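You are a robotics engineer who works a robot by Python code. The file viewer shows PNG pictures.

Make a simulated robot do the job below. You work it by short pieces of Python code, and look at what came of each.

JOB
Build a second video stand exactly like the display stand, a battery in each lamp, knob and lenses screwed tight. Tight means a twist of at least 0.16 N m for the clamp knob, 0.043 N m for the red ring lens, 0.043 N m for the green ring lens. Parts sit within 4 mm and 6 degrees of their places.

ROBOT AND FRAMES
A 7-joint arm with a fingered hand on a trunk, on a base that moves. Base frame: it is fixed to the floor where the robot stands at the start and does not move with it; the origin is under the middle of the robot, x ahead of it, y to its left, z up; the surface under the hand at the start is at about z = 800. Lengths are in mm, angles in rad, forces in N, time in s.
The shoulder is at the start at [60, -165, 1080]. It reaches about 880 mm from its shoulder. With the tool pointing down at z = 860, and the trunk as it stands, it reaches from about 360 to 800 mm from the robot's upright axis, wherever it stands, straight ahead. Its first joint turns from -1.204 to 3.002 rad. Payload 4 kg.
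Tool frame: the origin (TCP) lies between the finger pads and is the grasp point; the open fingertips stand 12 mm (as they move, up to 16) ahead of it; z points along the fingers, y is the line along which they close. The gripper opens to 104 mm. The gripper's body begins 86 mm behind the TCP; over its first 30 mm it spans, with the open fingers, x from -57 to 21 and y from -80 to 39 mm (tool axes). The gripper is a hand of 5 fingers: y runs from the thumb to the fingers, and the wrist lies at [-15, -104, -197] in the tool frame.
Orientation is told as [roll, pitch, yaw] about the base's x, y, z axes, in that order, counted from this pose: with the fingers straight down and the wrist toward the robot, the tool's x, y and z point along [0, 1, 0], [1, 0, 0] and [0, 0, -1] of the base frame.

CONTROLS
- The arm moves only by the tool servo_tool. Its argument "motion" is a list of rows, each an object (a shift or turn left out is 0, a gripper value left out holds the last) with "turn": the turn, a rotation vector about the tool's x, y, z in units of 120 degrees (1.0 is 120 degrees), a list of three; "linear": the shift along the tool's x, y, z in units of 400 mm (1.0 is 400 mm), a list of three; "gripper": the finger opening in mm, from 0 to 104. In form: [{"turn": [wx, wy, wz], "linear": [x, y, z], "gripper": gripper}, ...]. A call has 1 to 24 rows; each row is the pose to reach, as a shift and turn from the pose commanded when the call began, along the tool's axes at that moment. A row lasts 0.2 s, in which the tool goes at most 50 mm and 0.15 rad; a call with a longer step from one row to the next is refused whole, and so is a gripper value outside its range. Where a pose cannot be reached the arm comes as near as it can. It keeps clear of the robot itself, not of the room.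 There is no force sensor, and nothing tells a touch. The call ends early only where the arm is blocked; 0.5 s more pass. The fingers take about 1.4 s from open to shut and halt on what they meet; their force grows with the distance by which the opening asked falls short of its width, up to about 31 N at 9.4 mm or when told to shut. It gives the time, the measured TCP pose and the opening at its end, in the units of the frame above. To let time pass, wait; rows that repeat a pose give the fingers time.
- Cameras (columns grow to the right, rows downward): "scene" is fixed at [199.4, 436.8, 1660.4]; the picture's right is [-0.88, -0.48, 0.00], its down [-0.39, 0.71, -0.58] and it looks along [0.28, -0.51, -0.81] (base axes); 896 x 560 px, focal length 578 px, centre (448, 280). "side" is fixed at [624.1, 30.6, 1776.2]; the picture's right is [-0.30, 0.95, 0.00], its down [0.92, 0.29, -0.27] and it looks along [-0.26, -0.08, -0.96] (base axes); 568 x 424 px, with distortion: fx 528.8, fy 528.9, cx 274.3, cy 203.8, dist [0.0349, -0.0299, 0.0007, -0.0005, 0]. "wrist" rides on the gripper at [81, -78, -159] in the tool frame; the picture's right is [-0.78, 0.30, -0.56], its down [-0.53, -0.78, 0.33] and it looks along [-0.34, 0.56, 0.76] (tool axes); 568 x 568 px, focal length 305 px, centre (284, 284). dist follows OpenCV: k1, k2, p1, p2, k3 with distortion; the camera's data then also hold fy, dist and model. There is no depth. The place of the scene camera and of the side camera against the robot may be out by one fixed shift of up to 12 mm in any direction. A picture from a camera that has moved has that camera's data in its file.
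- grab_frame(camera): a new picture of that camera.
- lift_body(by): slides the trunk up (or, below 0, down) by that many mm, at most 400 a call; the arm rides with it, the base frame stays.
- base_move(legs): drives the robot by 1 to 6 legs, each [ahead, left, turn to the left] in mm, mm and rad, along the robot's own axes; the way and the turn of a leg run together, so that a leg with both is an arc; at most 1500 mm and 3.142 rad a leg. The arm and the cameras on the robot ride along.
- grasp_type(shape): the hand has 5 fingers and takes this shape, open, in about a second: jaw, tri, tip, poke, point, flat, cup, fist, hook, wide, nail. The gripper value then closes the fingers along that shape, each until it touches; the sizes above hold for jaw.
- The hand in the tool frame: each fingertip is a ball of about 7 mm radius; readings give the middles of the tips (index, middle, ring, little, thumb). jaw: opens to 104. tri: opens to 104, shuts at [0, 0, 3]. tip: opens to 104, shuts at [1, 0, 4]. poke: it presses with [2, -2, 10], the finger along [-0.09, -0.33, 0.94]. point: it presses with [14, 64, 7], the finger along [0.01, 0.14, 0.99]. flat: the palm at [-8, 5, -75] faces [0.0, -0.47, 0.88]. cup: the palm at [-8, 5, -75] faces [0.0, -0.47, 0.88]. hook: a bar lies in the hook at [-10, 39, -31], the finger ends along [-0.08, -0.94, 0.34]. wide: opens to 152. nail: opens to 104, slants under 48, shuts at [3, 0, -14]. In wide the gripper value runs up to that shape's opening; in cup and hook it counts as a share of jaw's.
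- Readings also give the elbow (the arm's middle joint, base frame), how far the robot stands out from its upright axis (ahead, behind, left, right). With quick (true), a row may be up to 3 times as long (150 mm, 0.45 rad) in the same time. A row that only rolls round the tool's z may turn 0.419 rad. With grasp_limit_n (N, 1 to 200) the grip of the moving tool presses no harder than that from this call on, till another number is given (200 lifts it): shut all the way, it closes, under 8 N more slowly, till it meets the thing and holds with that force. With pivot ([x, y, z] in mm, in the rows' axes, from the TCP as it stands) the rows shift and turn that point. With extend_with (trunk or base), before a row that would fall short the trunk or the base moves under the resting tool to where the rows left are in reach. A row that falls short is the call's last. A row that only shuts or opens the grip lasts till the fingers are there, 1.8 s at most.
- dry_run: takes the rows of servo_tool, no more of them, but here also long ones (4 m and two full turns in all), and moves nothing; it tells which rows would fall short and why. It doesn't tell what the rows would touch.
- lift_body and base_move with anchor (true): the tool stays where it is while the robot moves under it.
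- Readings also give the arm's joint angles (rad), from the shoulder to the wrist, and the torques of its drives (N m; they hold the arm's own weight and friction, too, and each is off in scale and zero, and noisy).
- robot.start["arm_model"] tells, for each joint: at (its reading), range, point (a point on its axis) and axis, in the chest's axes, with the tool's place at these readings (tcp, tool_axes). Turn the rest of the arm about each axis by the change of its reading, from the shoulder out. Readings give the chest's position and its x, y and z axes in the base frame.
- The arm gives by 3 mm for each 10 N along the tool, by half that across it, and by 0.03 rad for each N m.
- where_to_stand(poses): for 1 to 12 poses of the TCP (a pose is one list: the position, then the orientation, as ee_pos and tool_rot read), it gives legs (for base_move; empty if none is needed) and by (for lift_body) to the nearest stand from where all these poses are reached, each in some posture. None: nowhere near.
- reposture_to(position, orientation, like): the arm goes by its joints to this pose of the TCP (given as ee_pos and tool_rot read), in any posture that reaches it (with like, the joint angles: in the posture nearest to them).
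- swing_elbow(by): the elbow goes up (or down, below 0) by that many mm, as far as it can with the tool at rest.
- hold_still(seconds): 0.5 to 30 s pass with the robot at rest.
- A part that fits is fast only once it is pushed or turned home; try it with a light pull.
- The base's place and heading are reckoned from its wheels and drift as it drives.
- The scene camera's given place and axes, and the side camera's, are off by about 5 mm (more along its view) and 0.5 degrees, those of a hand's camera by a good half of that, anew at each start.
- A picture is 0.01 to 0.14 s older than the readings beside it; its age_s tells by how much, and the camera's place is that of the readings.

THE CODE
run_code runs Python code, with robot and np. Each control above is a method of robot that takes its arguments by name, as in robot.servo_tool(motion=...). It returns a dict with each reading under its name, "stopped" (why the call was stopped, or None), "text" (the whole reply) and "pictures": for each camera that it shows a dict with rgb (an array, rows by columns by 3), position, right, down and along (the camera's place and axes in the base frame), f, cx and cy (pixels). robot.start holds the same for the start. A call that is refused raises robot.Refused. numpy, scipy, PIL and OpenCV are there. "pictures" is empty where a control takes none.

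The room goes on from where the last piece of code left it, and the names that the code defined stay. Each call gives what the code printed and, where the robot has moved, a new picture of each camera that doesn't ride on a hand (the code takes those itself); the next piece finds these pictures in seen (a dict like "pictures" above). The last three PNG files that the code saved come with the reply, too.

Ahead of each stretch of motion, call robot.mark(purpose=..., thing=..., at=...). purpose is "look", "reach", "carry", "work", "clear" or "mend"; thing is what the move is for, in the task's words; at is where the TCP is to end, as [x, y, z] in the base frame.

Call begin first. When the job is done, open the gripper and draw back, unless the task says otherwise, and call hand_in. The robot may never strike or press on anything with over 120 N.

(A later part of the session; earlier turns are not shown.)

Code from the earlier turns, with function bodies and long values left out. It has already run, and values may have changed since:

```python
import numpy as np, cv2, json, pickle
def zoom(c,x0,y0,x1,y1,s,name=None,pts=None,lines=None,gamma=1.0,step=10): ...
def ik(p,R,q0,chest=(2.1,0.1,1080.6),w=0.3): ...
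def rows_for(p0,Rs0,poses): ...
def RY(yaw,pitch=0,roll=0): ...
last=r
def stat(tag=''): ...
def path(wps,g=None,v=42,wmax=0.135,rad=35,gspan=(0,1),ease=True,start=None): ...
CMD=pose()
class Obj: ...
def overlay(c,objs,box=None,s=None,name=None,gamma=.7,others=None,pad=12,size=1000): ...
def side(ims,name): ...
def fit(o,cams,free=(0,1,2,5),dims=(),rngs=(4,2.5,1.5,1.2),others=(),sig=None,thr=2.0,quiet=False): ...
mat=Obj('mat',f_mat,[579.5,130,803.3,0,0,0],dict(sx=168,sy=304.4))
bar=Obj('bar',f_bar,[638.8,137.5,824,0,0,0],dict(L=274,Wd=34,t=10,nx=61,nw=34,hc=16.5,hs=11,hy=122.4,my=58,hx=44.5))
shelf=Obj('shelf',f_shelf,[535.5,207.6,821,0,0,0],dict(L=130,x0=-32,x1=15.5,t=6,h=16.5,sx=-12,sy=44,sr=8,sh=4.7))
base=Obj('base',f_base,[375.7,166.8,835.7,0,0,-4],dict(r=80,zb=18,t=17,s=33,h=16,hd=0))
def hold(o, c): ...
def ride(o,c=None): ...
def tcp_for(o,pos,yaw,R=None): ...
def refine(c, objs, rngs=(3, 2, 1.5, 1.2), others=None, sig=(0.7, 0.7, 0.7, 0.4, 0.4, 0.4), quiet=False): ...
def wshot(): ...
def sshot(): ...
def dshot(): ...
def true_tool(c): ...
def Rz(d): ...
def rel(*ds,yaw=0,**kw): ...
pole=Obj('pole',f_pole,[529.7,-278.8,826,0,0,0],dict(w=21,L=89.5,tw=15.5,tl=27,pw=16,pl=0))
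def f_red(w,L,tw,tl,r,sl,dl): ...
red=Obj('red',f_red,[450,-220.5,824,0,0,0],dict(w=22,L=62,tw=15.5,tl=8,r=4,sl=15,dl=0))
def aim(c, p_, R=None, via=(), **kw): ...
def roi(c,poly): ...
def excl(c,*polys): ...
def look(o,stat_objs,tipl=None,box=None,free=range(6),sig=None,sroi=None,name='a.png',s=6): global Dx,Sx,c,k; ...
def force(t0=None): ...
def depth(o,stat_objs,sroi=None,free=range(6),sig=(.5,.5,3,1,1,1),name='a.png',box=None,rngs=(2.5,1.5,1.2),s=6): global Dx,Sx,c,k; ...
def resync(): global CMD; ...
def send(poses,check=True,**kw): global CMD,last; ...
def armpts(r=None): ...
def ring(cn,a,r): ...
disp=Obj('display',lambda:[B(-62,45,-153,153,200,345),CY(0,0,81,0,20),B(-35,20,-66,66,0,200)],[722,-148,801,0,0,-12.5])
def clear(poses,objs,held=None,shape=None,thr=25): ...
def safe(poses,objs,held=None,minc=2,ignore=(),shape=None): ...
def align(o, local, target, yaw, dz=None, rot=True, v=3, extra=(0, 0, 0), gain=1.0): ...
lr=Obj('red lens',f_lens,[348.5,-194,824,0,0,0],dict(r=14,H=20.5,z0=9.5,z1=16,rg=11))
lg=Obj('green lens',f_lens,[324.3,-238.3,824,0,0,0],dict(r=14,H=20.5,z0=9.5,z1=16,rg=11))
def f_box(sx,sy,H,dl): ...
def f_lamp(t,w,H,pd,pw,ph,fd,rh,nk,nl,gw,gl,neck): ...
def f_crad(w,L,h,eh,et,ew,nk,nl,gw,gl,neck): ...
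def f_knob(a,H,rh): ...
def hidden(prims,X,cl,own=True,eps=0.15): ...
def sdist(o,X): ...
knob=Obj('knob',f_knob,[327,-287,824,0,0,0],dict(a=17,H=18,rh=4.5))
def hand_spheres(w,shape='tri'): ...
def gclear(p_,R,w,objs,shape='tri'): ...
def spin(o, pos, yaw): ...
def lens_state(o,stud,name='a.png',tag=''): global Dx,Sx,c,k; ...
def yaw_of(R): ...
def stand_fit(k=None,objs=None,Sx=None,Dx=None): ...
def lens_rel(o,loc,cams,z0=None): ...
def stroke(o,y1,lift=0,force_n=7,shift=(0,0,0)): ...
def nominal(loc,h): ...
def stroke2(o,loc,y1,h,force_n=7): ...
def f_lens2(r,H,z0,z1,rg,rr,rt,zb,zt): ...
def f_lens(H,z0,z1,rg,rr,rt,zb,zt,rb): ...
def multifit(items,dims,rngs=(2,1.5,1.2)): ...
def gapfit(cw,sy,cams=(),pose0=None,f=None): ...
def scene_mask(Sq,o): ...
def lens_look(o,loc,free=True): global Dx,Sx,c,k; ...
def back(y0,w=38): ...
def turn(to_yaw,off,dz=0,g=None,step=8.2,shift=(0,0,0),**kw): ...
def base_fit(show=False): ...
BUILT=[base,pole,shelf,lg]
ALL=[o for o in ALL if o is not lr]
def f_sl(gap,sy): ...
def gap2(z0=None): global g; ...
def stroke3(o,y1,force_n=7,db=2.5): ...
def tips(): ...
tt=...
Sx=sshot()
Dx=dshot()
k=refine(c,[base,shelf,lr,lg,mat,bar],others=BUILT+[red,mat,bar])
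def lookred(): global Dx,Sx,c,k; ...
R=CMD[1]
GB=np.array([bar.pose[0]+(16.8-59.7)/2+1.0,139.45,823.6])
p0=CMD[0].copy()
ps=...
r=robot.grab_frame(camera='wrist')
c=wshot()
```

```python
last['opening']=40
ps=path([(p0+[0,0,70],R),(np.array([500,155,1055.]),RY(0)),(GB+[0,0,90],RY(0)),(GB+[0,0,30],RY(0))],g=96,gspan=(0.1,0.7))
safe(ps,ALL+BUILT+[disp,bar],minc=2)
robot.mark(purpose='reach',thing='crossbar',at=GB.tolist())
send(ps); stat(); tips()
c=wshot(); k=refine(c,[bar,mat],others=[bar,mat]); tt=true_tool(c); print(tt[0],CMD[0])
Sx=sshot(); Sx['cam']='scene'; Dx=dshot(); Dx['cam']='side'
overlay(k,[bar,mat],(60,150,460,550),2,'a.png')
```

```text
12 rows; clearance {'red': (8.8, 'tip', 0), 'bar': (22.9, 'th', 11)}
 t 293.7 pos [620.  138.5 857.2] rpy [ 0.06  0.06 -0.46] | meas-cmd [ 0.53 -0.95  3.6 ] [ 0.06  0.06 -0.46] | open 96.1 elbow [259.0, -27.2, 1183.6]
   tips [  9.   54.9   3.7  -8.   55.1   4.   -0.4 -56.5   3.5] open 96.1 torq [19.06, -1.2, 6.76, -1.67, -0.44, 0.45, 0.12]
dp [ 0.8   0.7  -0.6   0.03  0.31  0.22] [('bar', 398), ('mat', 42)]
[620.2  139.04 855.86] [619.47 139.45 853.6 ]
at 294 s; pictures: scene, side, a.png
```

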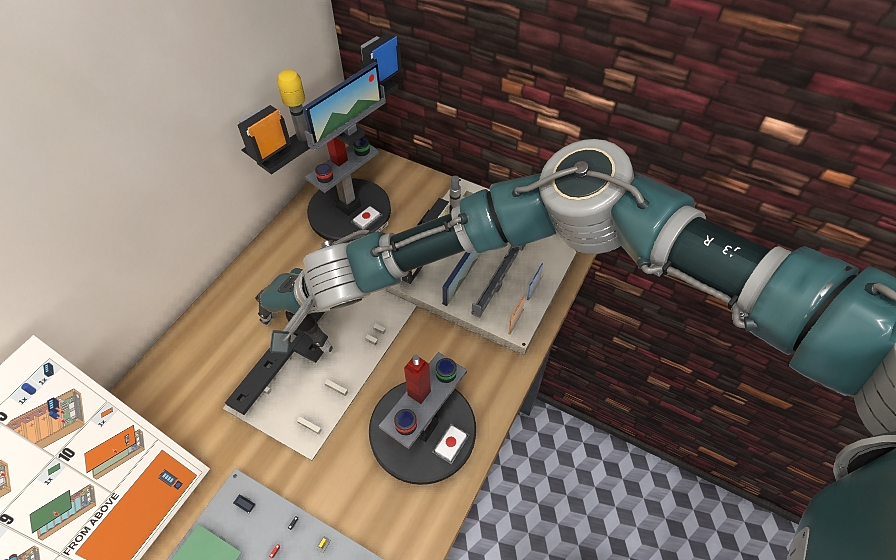

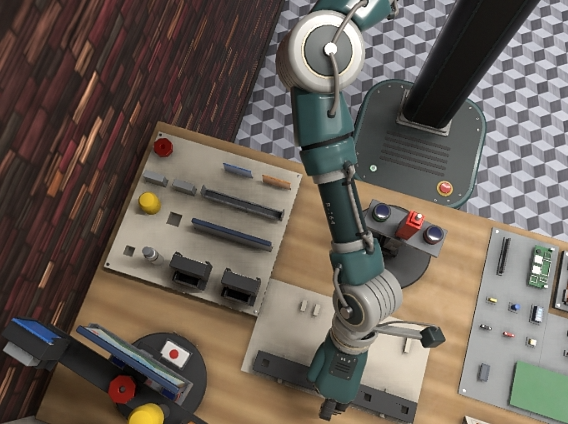

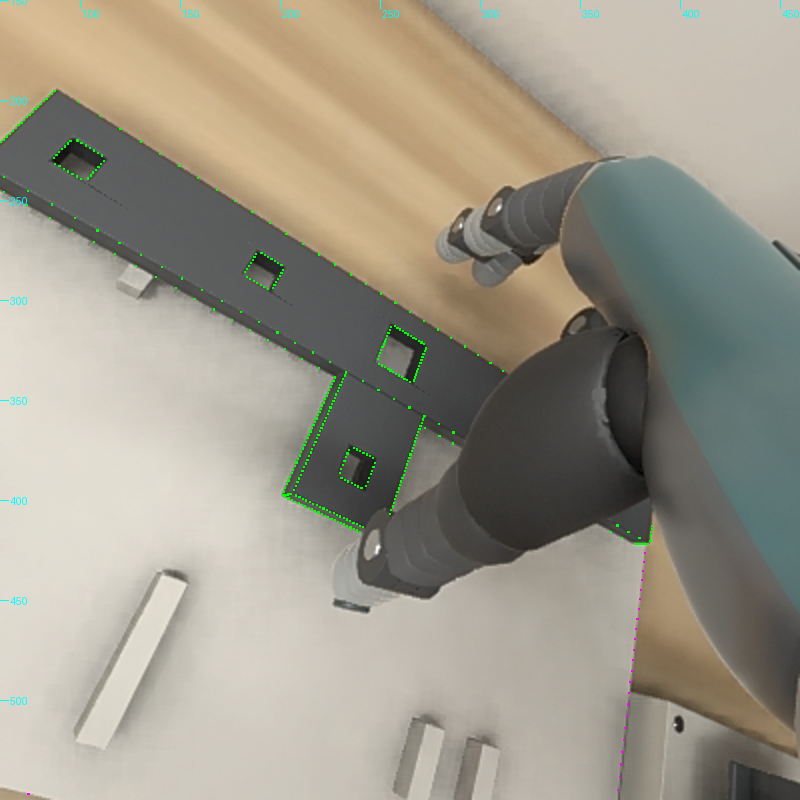

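```python
r2=Obj('red',f_red,red.pose,dict(red.dims)); fit(r2,[Sx,Dx],free=range(6),rngs=(2.5,1.5,1.2),others=[shelf,lr,lg,pole],sig=[1,1,1,1,1,3])
s3=Obj('shelf',shelf.f,shelf.pose,dict(shelf.dims)); fit(s3,[Sx,Dx],free=range(6),rngs=(2.5,1.5,1.2),others=[red,lr,lg,pole],sig=[1,1,1,1,1,3])
aim(c,GB+[0.3,0,0],RY(0),v=14); stat()
c=wshot(); k=refine(c,[bar,mat],others=[bar,mat]); tt=true_tool(c); print(tt[0],CMD[0]); print(np.array(last['fingertips'])[[0,1,4]]@tt[1].T+tt[0])
overlay(k,[bar,mat],(160,220,400,460),4,'a.png')
```

```text
red [377.59 168.28 954.39   0.15   0.42  -6.29] {'w': 21.69, 'L': 60.55, 'tw': 15.62, 'tl': 8.23, 'r': 3.91, 'sl': 13.3, 'dl': 18.0} sd [0.2  0.18 0.4  0.17 0.19 0.64] [('sc', 209, 0.19), ('si', 182, 0.15)]
shelf [377.78 168.34 934.9   -0.31  -0.37  -6.81] {'L': 129.71, 'x0': -32.2, 'x1': 16.11, 't': 7.0, 'h': 16.72, 'sx': -12.01, 'sy': 44.01, 'sr': 7.78, 'sh': 4.2} sd [0.11 0.18 0.38 0.47 0.83 0.16] [('sc', 149, 0.15), ('si', 151, 0.29)]
 t 294.9 pos [619.9 142.1 822.2] rpy [-0.06 -0.29  0.06] | meas-cmd [0.86 2.24 0.86] [ 0.01  0.07 -0.18] | open 96.1 elbow [261.0, -11.2, 1159.8]
 t 294.9 pos [619.9 142.1 822.2] rpy [-0.06 -0.29  0.06] | meas-cmd [0.86 2.24 0.86] [ 0.01  0.07 -0.18] | open 96.1 elbow [261.0, -11.2, 1159.8]
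dp [ 1.47 -1.04 -0.32  0.12  0.32  0.17] [('bar', 358), ('mat', 22)]
[620.81 141.86 821.27] [619.04 139.86 821.34]
[[675.66 151.13 817.55]
 [675.95 134.13 817.22]
 [564.31 141.19 817.82]]
at 295 s; pictures: scene, side, a.png
```

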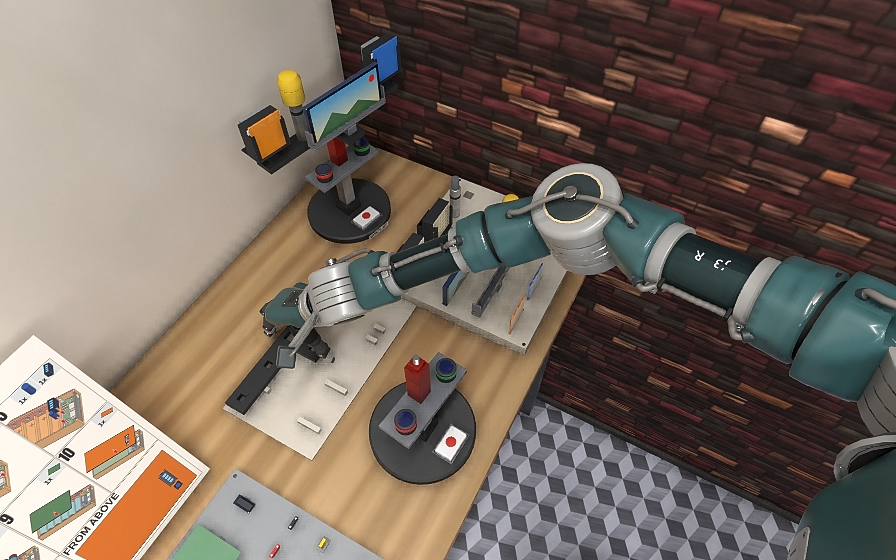

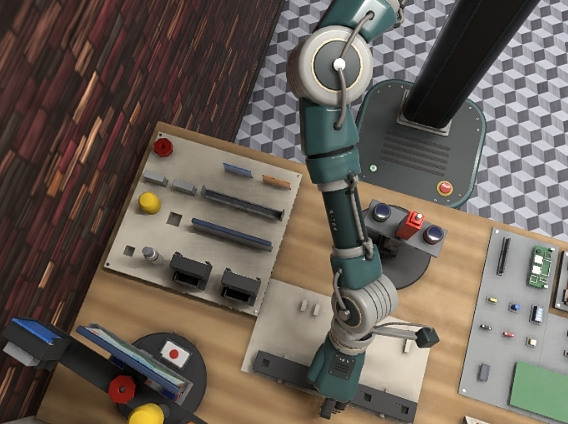

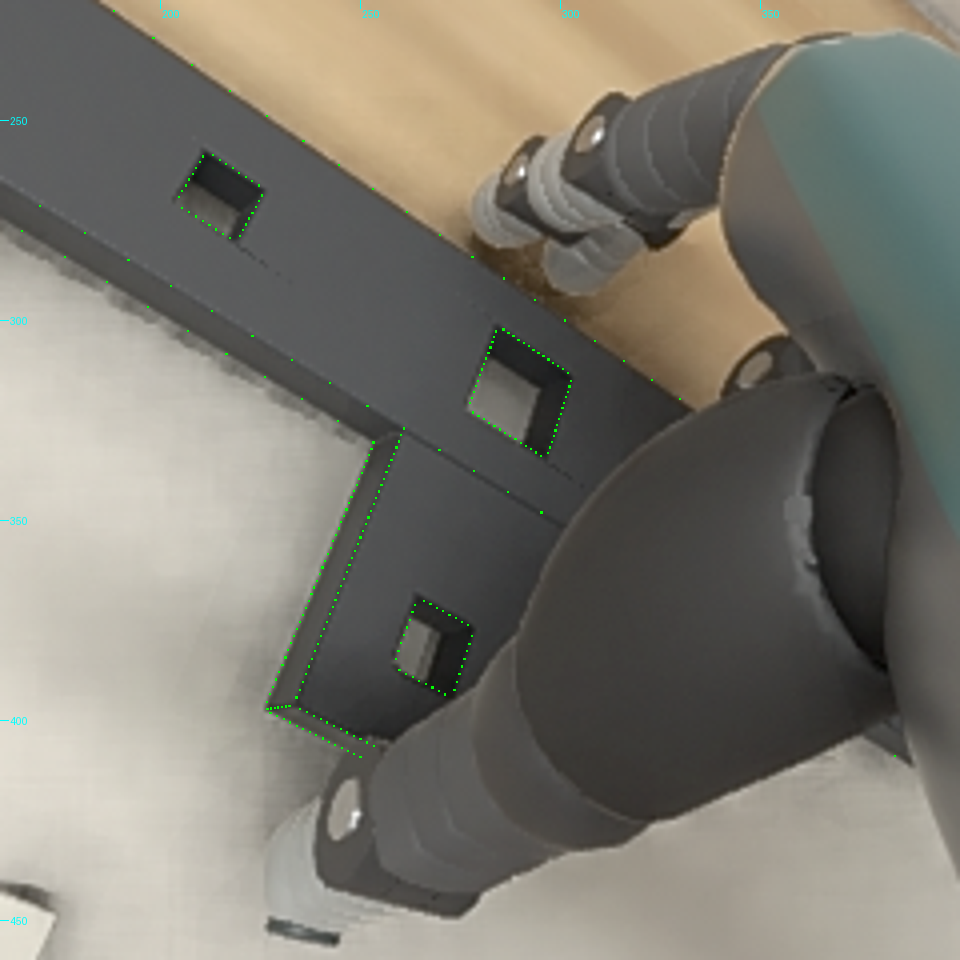

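```python
red.pose[:]=[378.0,167.9,953.6,0,0,-6.2]; red.dims['dl']=19.3
p=CMD[0]+[-0.8,-2.4,1.6]
send([(p,CMD[1],88),(p,CMD[1],0),(p,CMD[1],0)],grasp_limit_n=20); tips()
c=wshot(); k=refine(c,[mat],others=[bar,mat]); 
fit(bar,[k],free=range(6),rngs=(3,2,1.5,1.2),sig=[1]*3+[1]*3); hold(bar,c)
robot.mark(purpose='carry',thing='crossbar',at=[357.,170.,1024.])
rel((0,0,8),(0,0,30),v=12); tips()
c=wshot(); Sx=sshot(); Sx['cam']='scene'; Dx=dshot(); Dx['cam']='side'; k=refine(c,[mat],others=[bar,mat]); ride(bar,c)
fit(bar,[k],free=range(6),rngs=(4,3,2,1.5,1.2),sig=[1]*3+[2]*3); hold(bar,c)
overlay(k,[bar,mat],(20,150,420,550),2,'a.png')
```

```text
tips [  9.3  43.4   3.9  -7.8  43.3   4.1   0.9 -44.5   3.5] open 73.7 torq [19.71, -0.38, 6.26, -1.54, -0.34, 0.42, 0.13]
dp [ 0.25  0.09  0.05 -0.    0.   -0.  ] [('mat', 23)]
bar [639.59 139.67 825.13  -0.19  -0.25  -0.06] {'L': 279.37, 'Wd': 33.65, 't': 9.7, 'nx': 59.7, 'nw': 33.84, 'hc': 16.31, 'hs': 10.45, 'hy': 121.93, 'my': 57.97, 'hx': 43.95} sd [0.13 0.09 0.24 0.18 0.25 0.1 ] [('wr', 354, 0.13)]
in hand bar [ 0.73 20.16 -2.83] [-0.19  0.17 -0.25]
 t 298.0 pos [618.3 138.1 852. ] rpy [-0.06 -0.17  0.23] | meas-cmd [ 0.06  0.64 -0.94] [ 0.01  0.18 -0.01] | open 70.7 elbow [256.6, -28.3, 1178.4]
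   tips [  8.5  42.4   3.8  -8.6  42.1   4.6   0.9 -44.5   3.5] open 70.7 torq [20.46, -0.27, 7.22, -1.7, -0.37, 0.42, 0.13]
dp [-0.24  0.53 -0.22  0.01  0.01  0.01] [('mat', 41)]
bar [638.74 138.75 854.71   0.04   0.17  -0.16] {'L': 279.37, 'Wd': 33.65, 't': 9.7, 'nx': 59.7, 'nw': 33.84, 'hc': 16.31, 'hs': 10.45, 'hy': 121.93, 'my': 57.97, 'hx': 43.95} sd [0.14 0.09 0.26 0.19 0.27 0.1 ] [('wr', 353, 0.17)]
in hand bar [ 0.47 19.81 -3.02] [ 0.1   0.35 -0.36]
at 298 s; pictures: scene, side, a.png
```

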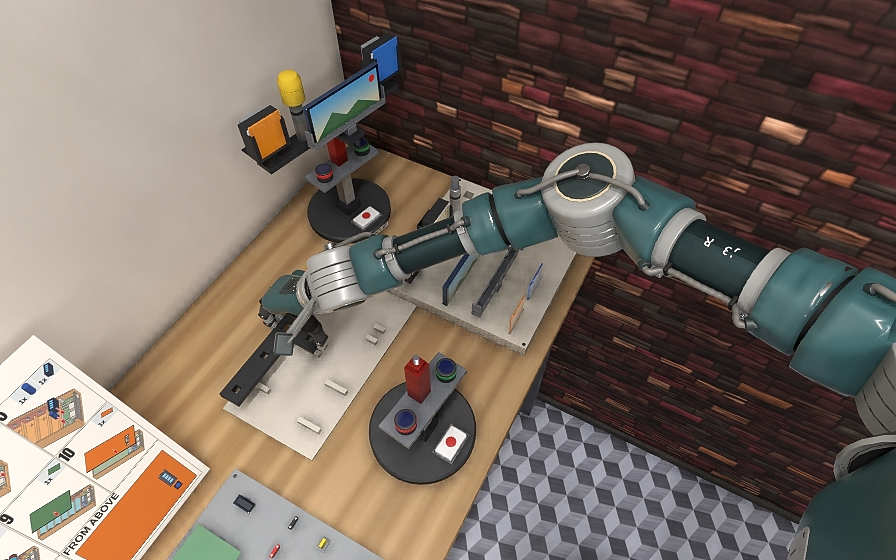

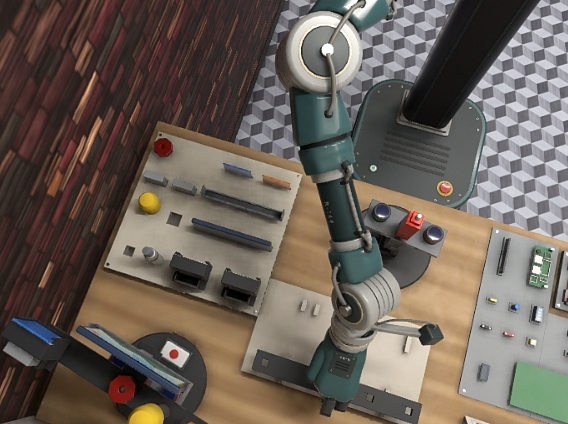

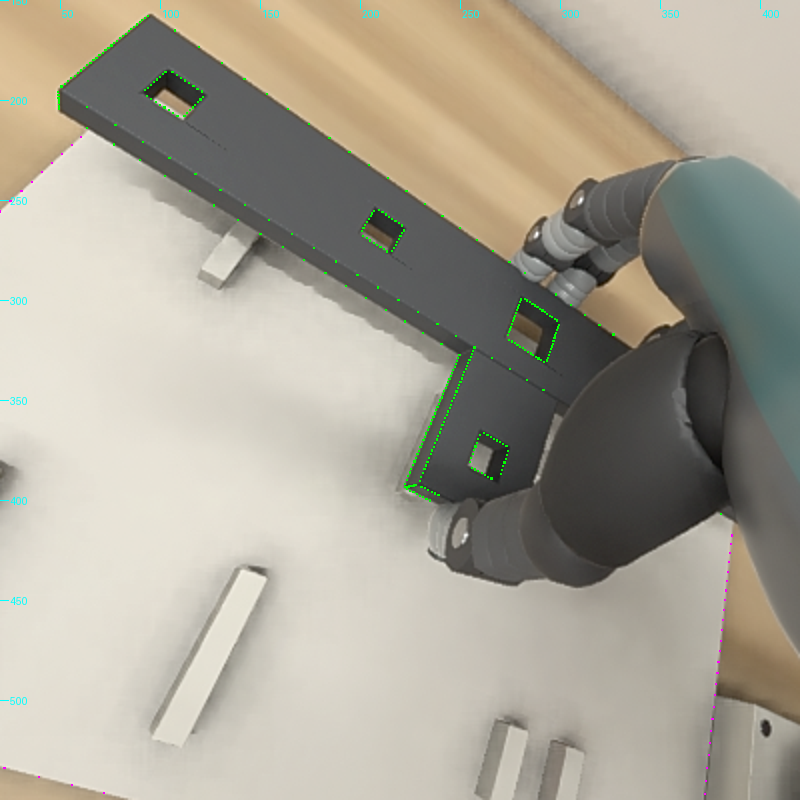

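```python
pT,RT=tcp_for(bar,[378.0,167.9,1050.],-6.0)
p0=CMD[0].copy()
ps=path([(np.array([590,145,1010.]),CMD[1]),(pT+[110,-8,24],RT),(pT+[0,0,22],RT),(pT,RT)],v=36)
safe(ps,ALL+BUILT+[disp],bar)
send(ps); stat(); tips()
def lookbar(box=(200,260,340,400)):
    global c,k,Sx,Dx
    c=wshot(); Sx=sshot(); Sx['cam']='scene'; Dx=dshot(); Dx['cam']='side'
    ride(bar,c); k=refine(c,[base,shelf,lr,lg,mat,red],others=BUILT+[bar,mat]); ride(bar,c)
    fit(bar,[k],free=range(6),rngs=(2.5,1.5,1.2),sig=[.5]*3+[1]*3,others=BUILT,quiet=True)
    tt=true_tool(c); print('bar',bar.pose,'inhand',tt[1].T@(bar.pose[:3]-tt[0]),'cmd',CMD[0],'F',force()); tips()
    return side([overlay(k,[bar,red,shelf,lr,lg,base],(120,230,360,470),3),overlay(k,[bar,red],box,6)],'a.png')
TQ0=np.array(last['joint torques']); lookbar()
```

```text
13 rows; clearance {'red': (12.8, 'held', 12)}
 t 301.2 pos [ 358.6  170.  1047.9] rpy [-0.23 -0.23 -5.73] | meas-cmd [0.35 0.63 1.03] [-0.11  0.13 -0.09] | open 70.8 elbow [189.5, -140.2, 1300.2]
   tips [  8.5  42.4   3.8  -8.6  42.1   4.6   0.9 -44.5   3.5] open 70.8 torq [13.63, -2.0, 7.89, -1.23, -0.78, -0.17, 0.15]
dp [ 1.91 -0.04 -0.25  0.26 -0.01  0.  ] [('base', 157), ('shelf', 134), ('red lens', 217), ('mat', 30), ('red', 82)]
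bar [ 381.22  167.77 1050.17    0.69    0.32   -5.85] inhand [ 0.33 20.11 -2.42] cmd [ 358.25  169.37 1046.87] F [-0. -0. -0.]
   tips [  8.5  42.4   3.8  -8.6  42.1   4.6   0.9 -44.5   3.5] open 70.8 torq [13.63, -2.0, 7.89, -1.23, -0.78, -0.17, 0.15]
at 301 s; pictures: scene, side, a.png
```

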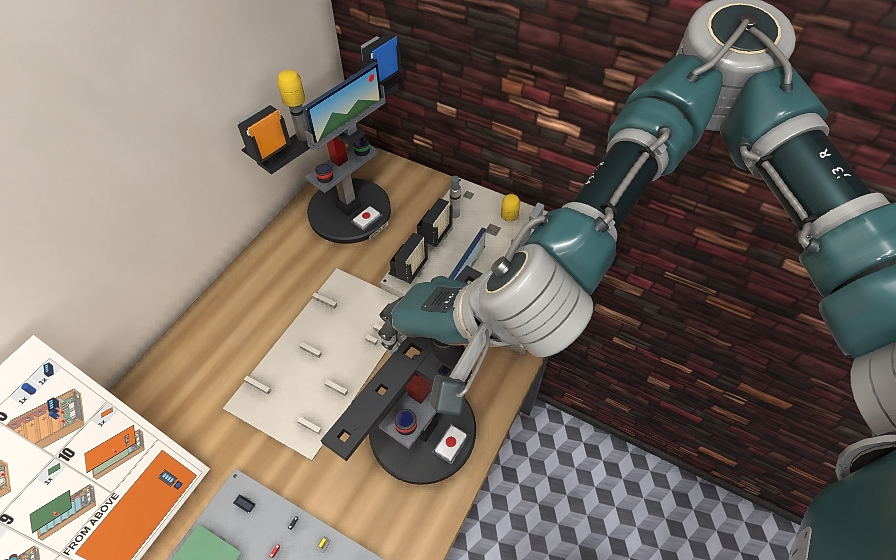

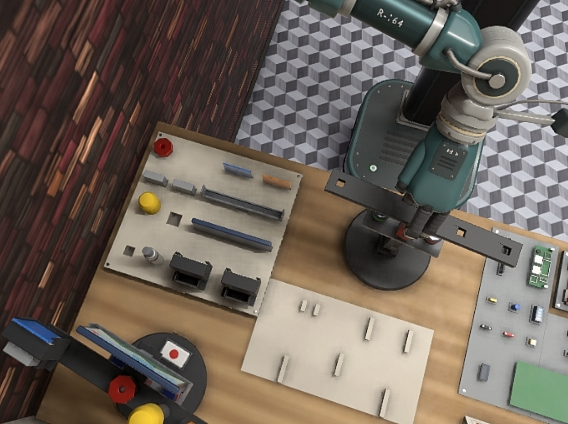

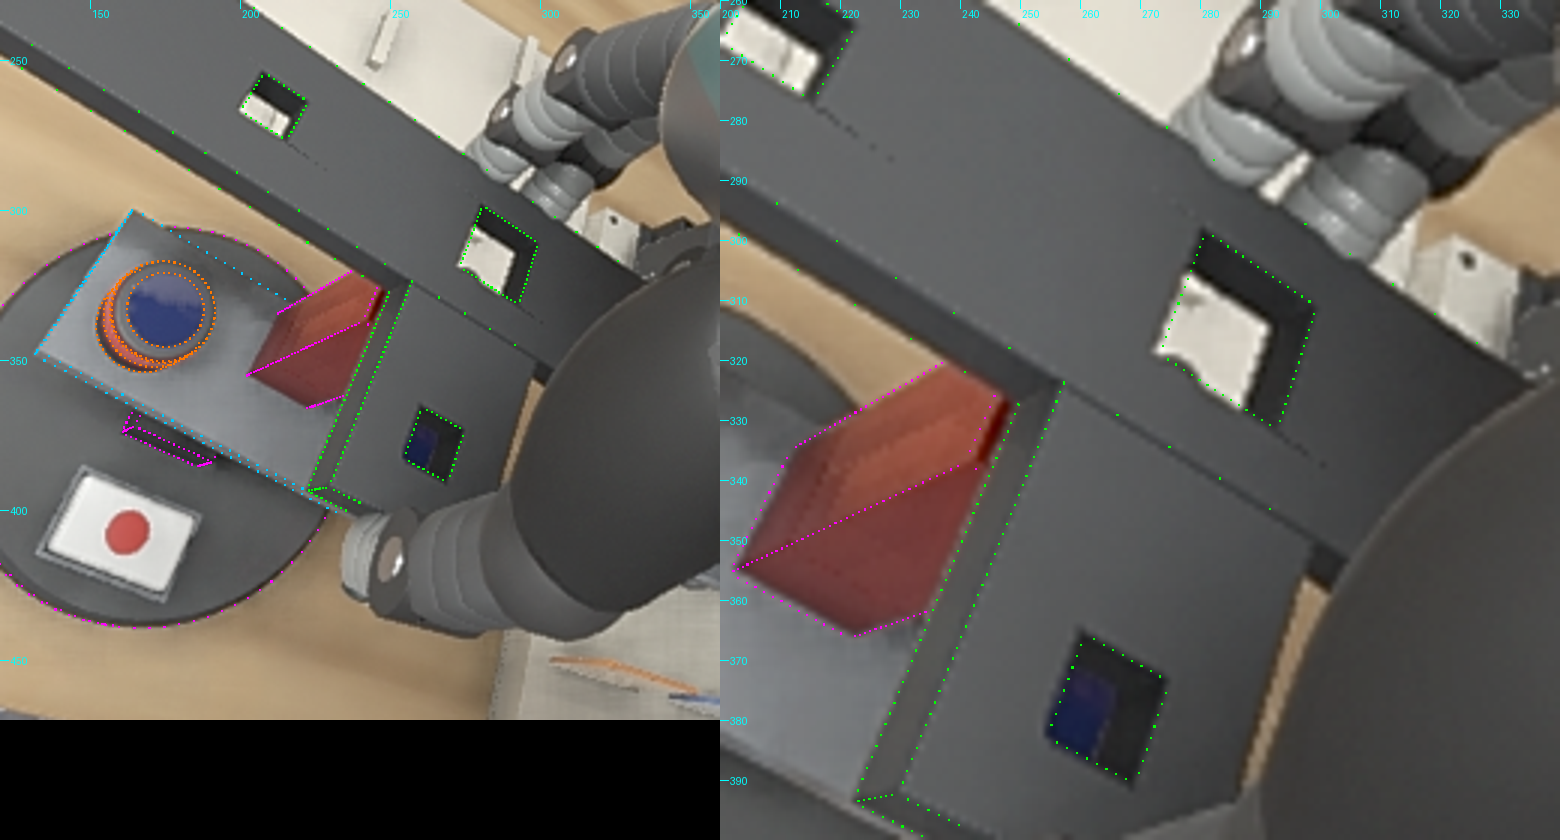

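```python
hold(bar,c)
AX=np.array([378.2,167.7])
align(bar,[0,0,-9.7],AX,-6.1,[-1,-15.5],v=5); lookbar()
```

```text
in hand bar [ 0.33 20.11 -2.42] [ 0.63  0.54 -0.11]
correct [-3.   -0.02 -0.11] [-0.72 -0.25 -0.25]
 t 302.5 pos [ 357.2  171.4 1031.8] rpy [-0.57 -0.34 -5.73] | meas-cmd [1.94 2.04 0.54] [0.26 0.29 0.15] | open 70.8 elbow [190.5, -138.5, 1290.1]
dp [ 2.42 -2.14 -1.53  0.3   0.22  0.03] [('base', 161), ('shelf', 133), ('red lens', 235), ('mat', 56), ('red', 59)]
bar [ 379.58  167.67 1032.06    0.57    0.39   -5.65] inhand [ 0.31 20.34 -2.08] cmd [ 355.26  169.36 1031.26] F [-0.07  0.18  1.49]
   tips [  8.5  42.4   3.8  -8.6  42.1   4.6   0.9 -44.5   3.5] open 70.8 torq [12.77, -1.73, 7.55, -1.07, -0.99, -0.16, 0.2]
at 303 s; pictures: scene, side, a.png
```

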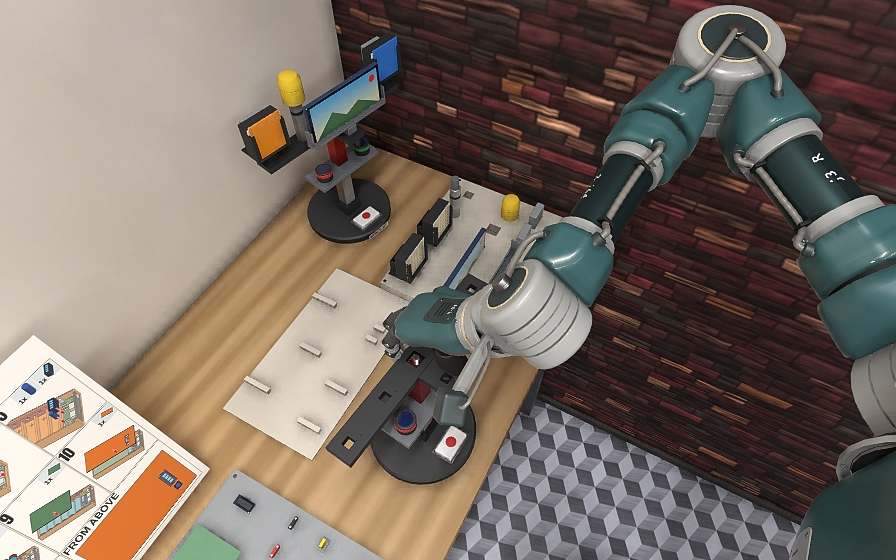

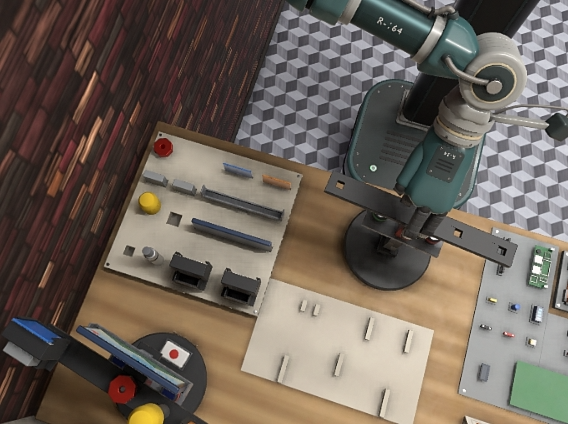

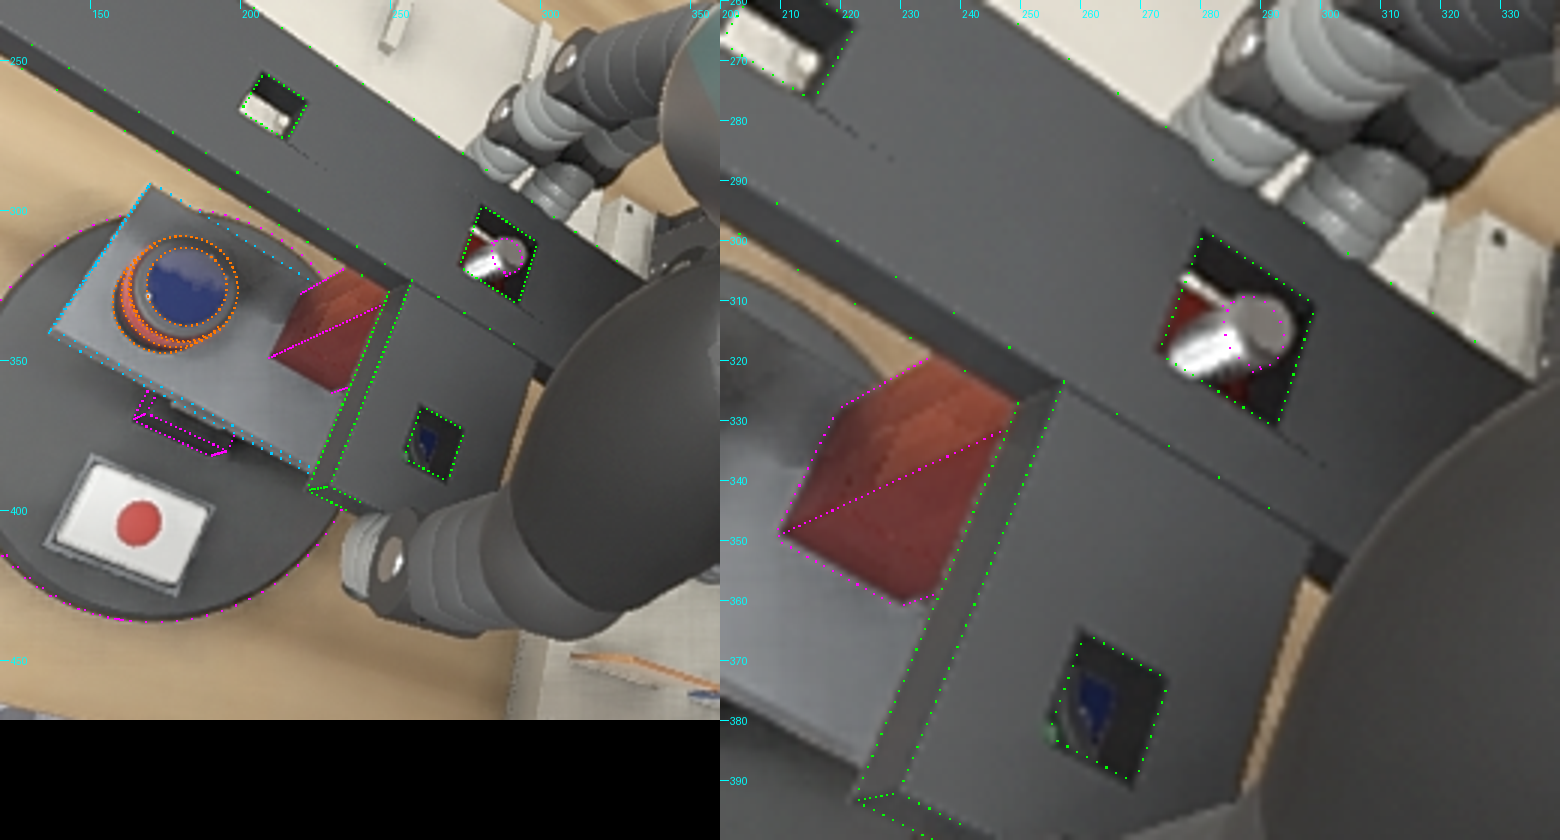

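```python
hold(bar,c)
align(bar,[0,0,-9.7],AX+[0.2,-0.2],-6.1,[0,-1,-5],v=1.6); lookbar()
```

```text
in hand bar [ 0.31 20.34 -2.08] [0.82 0.54 0.02]
correct [-1.15 -0.03 -0.13] [-0.61 -0.33 -0.45]
 t 303.6 pos [ 356.9  168.9 1027.5] rpy [-1.32 -0.69 -6.25] | meas-cmd [ 2.8  -0.42  1.38] [0.09 0.36 0.08] | open 70.7 elbow [196.7, -138.3, 1291.8]
dp [ 1.52 -0.85 -0.55  0.37  0.13  0.01] [('base', 162), ('shelf', 135), ('red lens', 240), ('mat', 56), ('red', 72)]
bar [ 378.6   166.7  1028.66   -0.05   -0.04   -6.29] inhand [ 0.3  20.48 -2.04] cmd [ 354.1   169.32 1026.12] F [2.05 0.07 1.77]
   tips [  8.5  42.4   3.8  -8.6  42.1   4.6   0.9 -44.5   3.5] open 70.7 torq [12.28, -1.97, 7.07, -0.28, -0.6, -0.1, 0.16]
at 304 s; pictures: scene, side, a.png
```

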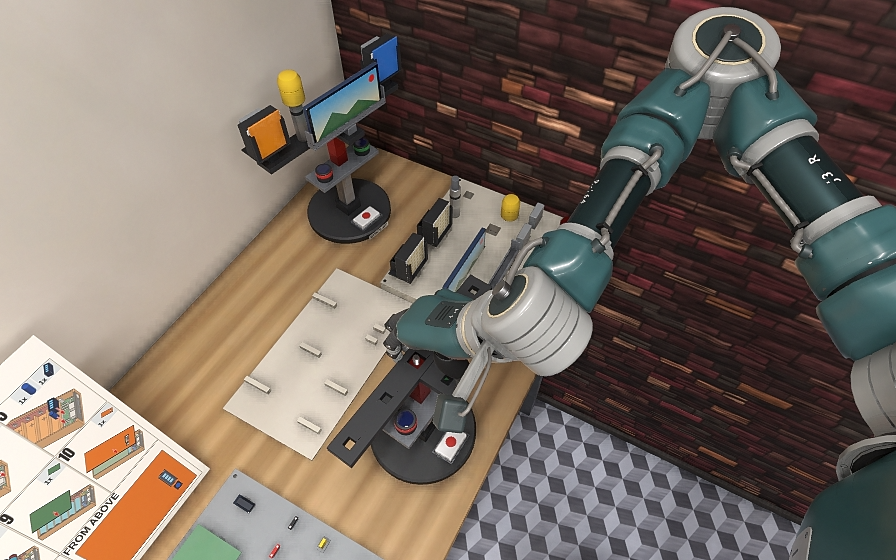

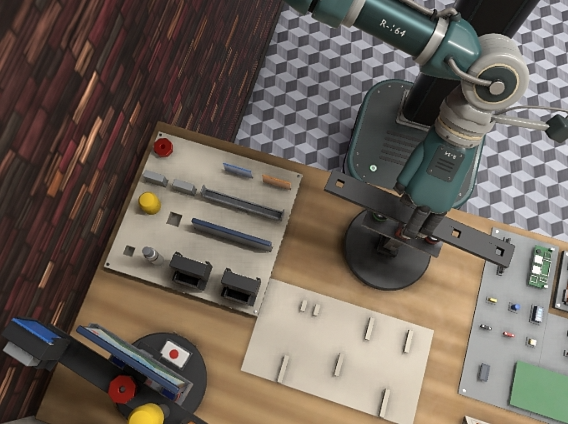

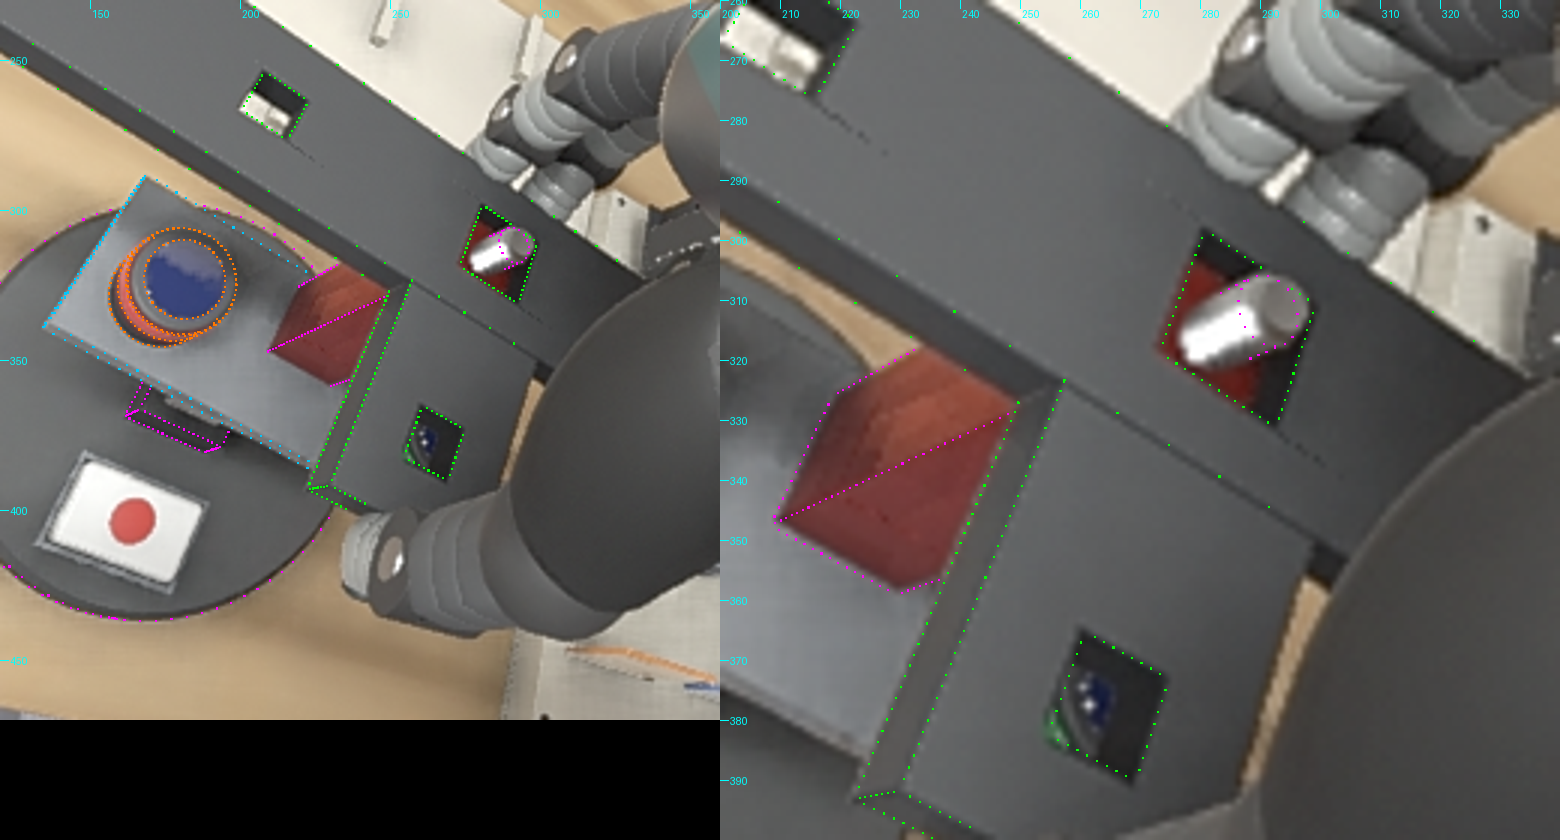

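```python
rel((0.7,0.3,-4),(0.7,0.3,-9),v=2.5); lookbar()
```

```text
t 304.9 pos [ 355.9  170.2 1021.5] rpy [-1.15 -1.09 -6.53] | meas-cmd [1.1  0.58 4.38] [ 0.21 -0.06 -0.2 ] | open 70.2 elbow [198.6, -133.3, 1284.8]
dp [ 1.89 -1.21 -1.39  0.28  0.29  0.08] [('base', 158), ('shelf', 133), ('red lens', 235), ('mat', 56), ('red', 65)]
bar [ 379.12  166.7  1023.29    0.76    0.02   -6.33] inhand [-0.34 20.96 -2.59] cmd [ 354.8   169.62 1017.12] F [ 3.35 -0.93 10.44]
   tips [  7.8  42.7   4.1  -8.4  43.3   4.3   0.7 -43.2   2.9] open 70.2 torq [8.74, -2.74, 3.76, 0.51, 0.64, 0.26, -0.03]
at 305 s; pictures: scene, side, a.png
```

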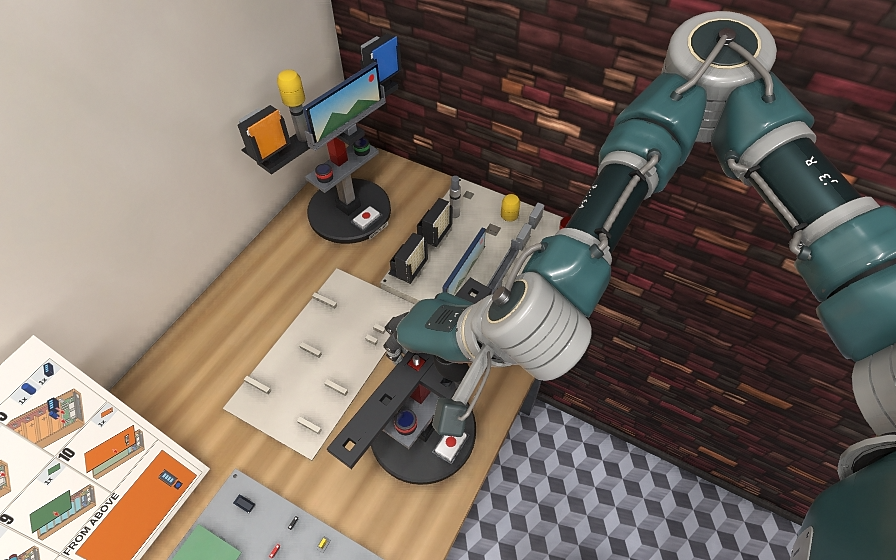

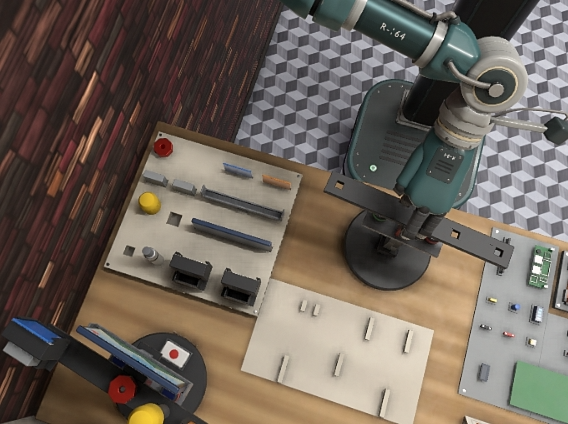

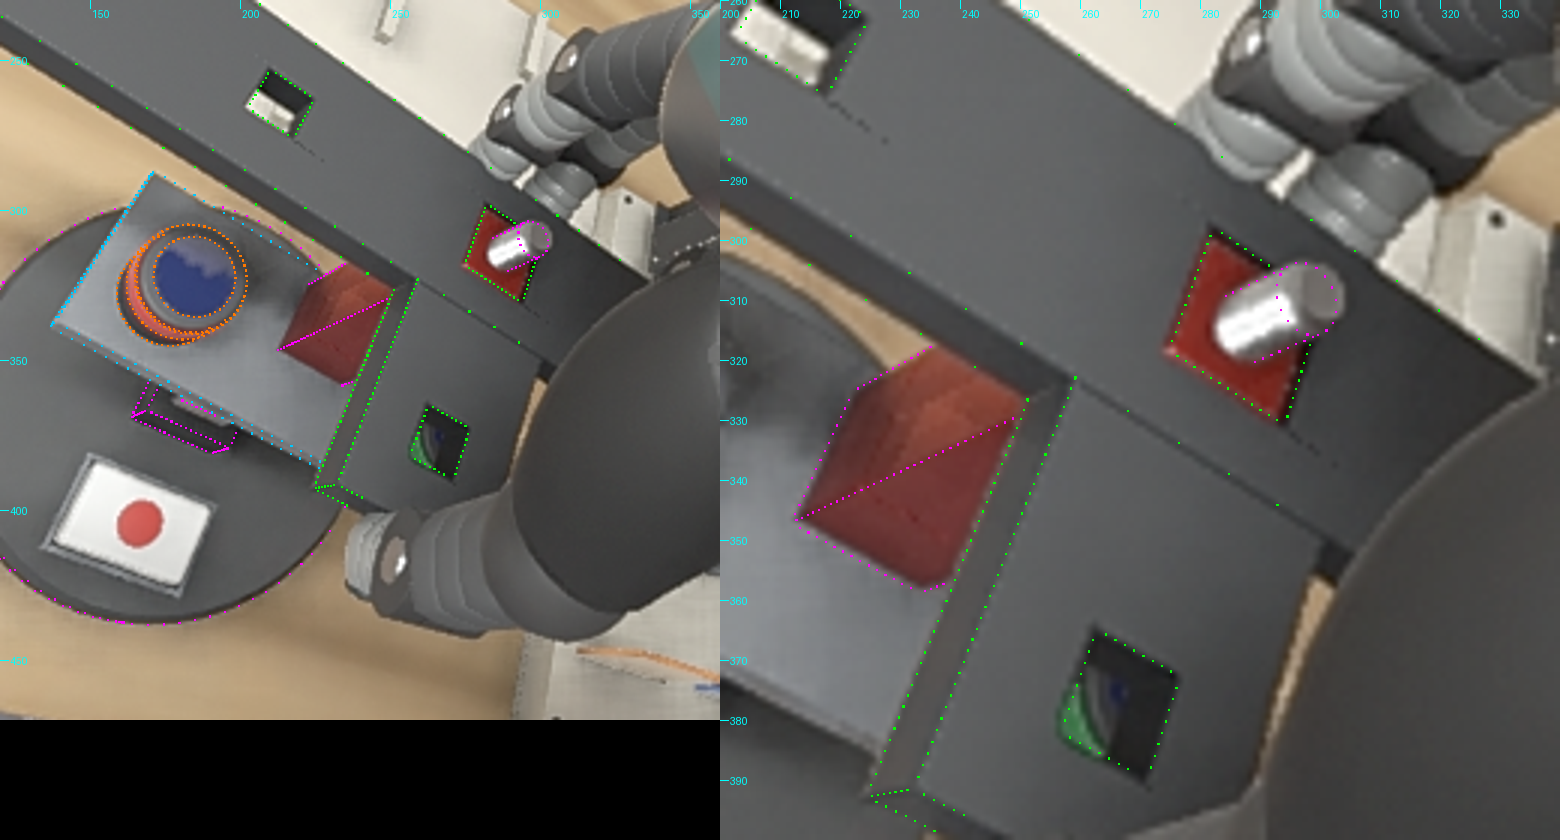

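```python
robot.mark(purpose='clear',thing='crossbar',at=(CMD[0]+[0,0,50]).tolist())
p=CMD[0]+[0,0,3.5]
send([(p,CMD[1],None),(p,CMD[1],92)]); tips()
bar.pose[:]=[378.6,167.2,1023.6,0,0,-6.3]; BUILT.append(bar)
# turning range over the stand
cen=np.array([378.3,167.5,1036.])
for y0,y1 in [(0,170),(0,-130)]:
    ps=[(cen,RY(y),None) for y in np.linspace(y0,y1,20)]
    print(robot.dry_run(motion=rows_for(CMD[0],CMD[1],ps))['text'][:500])
q=np.array(last['joint angles']); ch=np.array(last['chest position'])
for ys in (np.arange(0,181,20),np.arange(0,-141,-20)):
    q=np.array(last['joint angles'])
    for y in ys:
        q,e=ik(cen,RY(y),q,ch); print(y,np.round(q,2),np.round(e,2))
print([j['range'] for j in robot.start['arm_model']['joints']] if 'joints' in robot.start['arm_model'] else robot.start['arm_model'])
for yw in (-68.6,-113.6,-23.6):
    print(yw,gclear(np.array([327.8,-286.7,841.5]),RY(yw),48,[o for o in ALL if o is not knob]))
```

```text
tips [  7.1  53.1   3.9  -8.8  53.5   3.7  -1.8 -53.9   3.1] open 91.5 torq [13.08, -1.55, 7.28, -1.1, -0.74, -0.2, 0.15]
every row is in reach
fingertips at the last pose, as now bent (base frame): [[326.0, 169.0, 1032.0], [329.0, 186.0, 1032.0], [391.0, 191.0, 1094.0], [394.0, 203.0, 1099.0], [433.0, 159.0, 1033.0]]
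would fall short: row 20 (row 20: joint 3, 7 at its end (1 is at the shoulder); short by 2.0 mm and 0.07 rad; another posture of the arm reaches the last pose; with extend_with the robot looks for a place from which the rows are in reach)
fingertips at the last pose, as now bent (base frame): [[351.0, 122.0, 1032.0], [338.0, 133.0, 1032.0], [365.0, 189.0, 1094.0], [356.0, 198.0, 1099.0], [413.0, 210.0, 1033.0]]
0 [ 1.78  0.84 -1.85  2.2   0.95 -1.29  1.5 ] 0.0
20 [ 1.78  0.93 -1.86  2.18  1.04 -1.03  1.08] 0.0
40 [ 1.77  0.99 -1.85  2.1   1.29 -0.84  0.54] 0.0
60 [ 1.69  0.99 -1.76  1.99  1.65 -0.82 -0.08] 0.0
80 [ 1.6   0.95 -1.65  1.85  1.94 -0.96 -0.62] 0.0
100 [ 1.55  0.86 -1.58  1.7   2.1  -1.17 -1.03] 0.0
120 [ 1.53  0.76 -1.56  1.56  2.17 -1.4  -1.36] 0.0
140 [ 1.53  0.65 -1.55  1.44  2.19 -1.62 -1.64] 0.0
160 [ 1.54  0.55 -1.57  1.36  2.15 -1.8  -1.92] 0.0
180 [ 1.56  0.47 -1.59  1.32  2.08 -1.95 -2.19] 0.0
0 [ 1.78  0.84 -1.85  2.2   0.95 -1.29  1.5 ] 0.0
-20 [ 1.77  0.72 -1.83  2.17  0.99 -1.54  1.85] 0.0
-40 [ 1.75  0.6  -1.81  2.08  1.1  -1.74  2.16] 0.0
-60 [ 1.72  0.51 -1.78  1.96  1.24 -1.9   2.44] 0.0
-80 [ 1.75  0.43 -1.82  1.82  1.44 -1.96  2.73] 0.0
-100 [ 1.95  0.3  -2.11  1.67  1.81 -1.78  2.95] 0.0
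-120 [ 2.16  0.06 -2.52  1.51  2.31 -1.54  2.95] 7.23
-140 [ 2.04  0.09 -2.52  1.23  2.45 -1.72  2.95] 55.93
{'at': [2.20487, -0.13928, -1.31511, 2.03994, 1.67761, -1.8045, 2.18986], 'range': [[-1.15192, 2.96706], [-0.40143, 2.56563], [-2.56563, 2.56563], [0.03491, 2.51327], [-2.86234, 2.86234], [-2.00713, 2.00713], [-3.00197, 3.00197]], 'point': [[58.1, -94.8, 0.0], [58.1, -164.8, 0.0], [139.4, -150.6, 60.0], [323.9, -98.4, 202.4], [275.3, -6.1, 198.1], [146.8, 166.2, 164.2], [180.0, 166.2, 120.4]], 'axis': [[0.0, -1.0, 0.0002], [0.5938, -0.0002, -0.8046], [0.7968, 0.1389, 0.588], [-0.5463, -0.2502, 0.7994], [-0.5905, 0.7919, -0.1557], [0.6489, 0.5806, 0.4919], [0.6036, 0.0009, -0.7973]], 'slides': [False, False, False, False, False, False, False], 'tcp': [251.7, 181.4, -32.8], 'tool_axes': [[-0.0009, 1.0, 0.0005], [1.0, 0.0009, 0.0022], [0.0022, 0.0005, -1.0]]}
-68.6 [(13.5, 'wall', 'pip'), (31.7, 'bat1', 'dip')]
-113.6 [(13.8, 'wall', 'pip'), (30.1, 'bat2', 'th2')]
-23.6 [(5.3, 'wall', 'body'), (8.3, 'bat1', 'dip')]
at 306 s; pictures: scene, side
```

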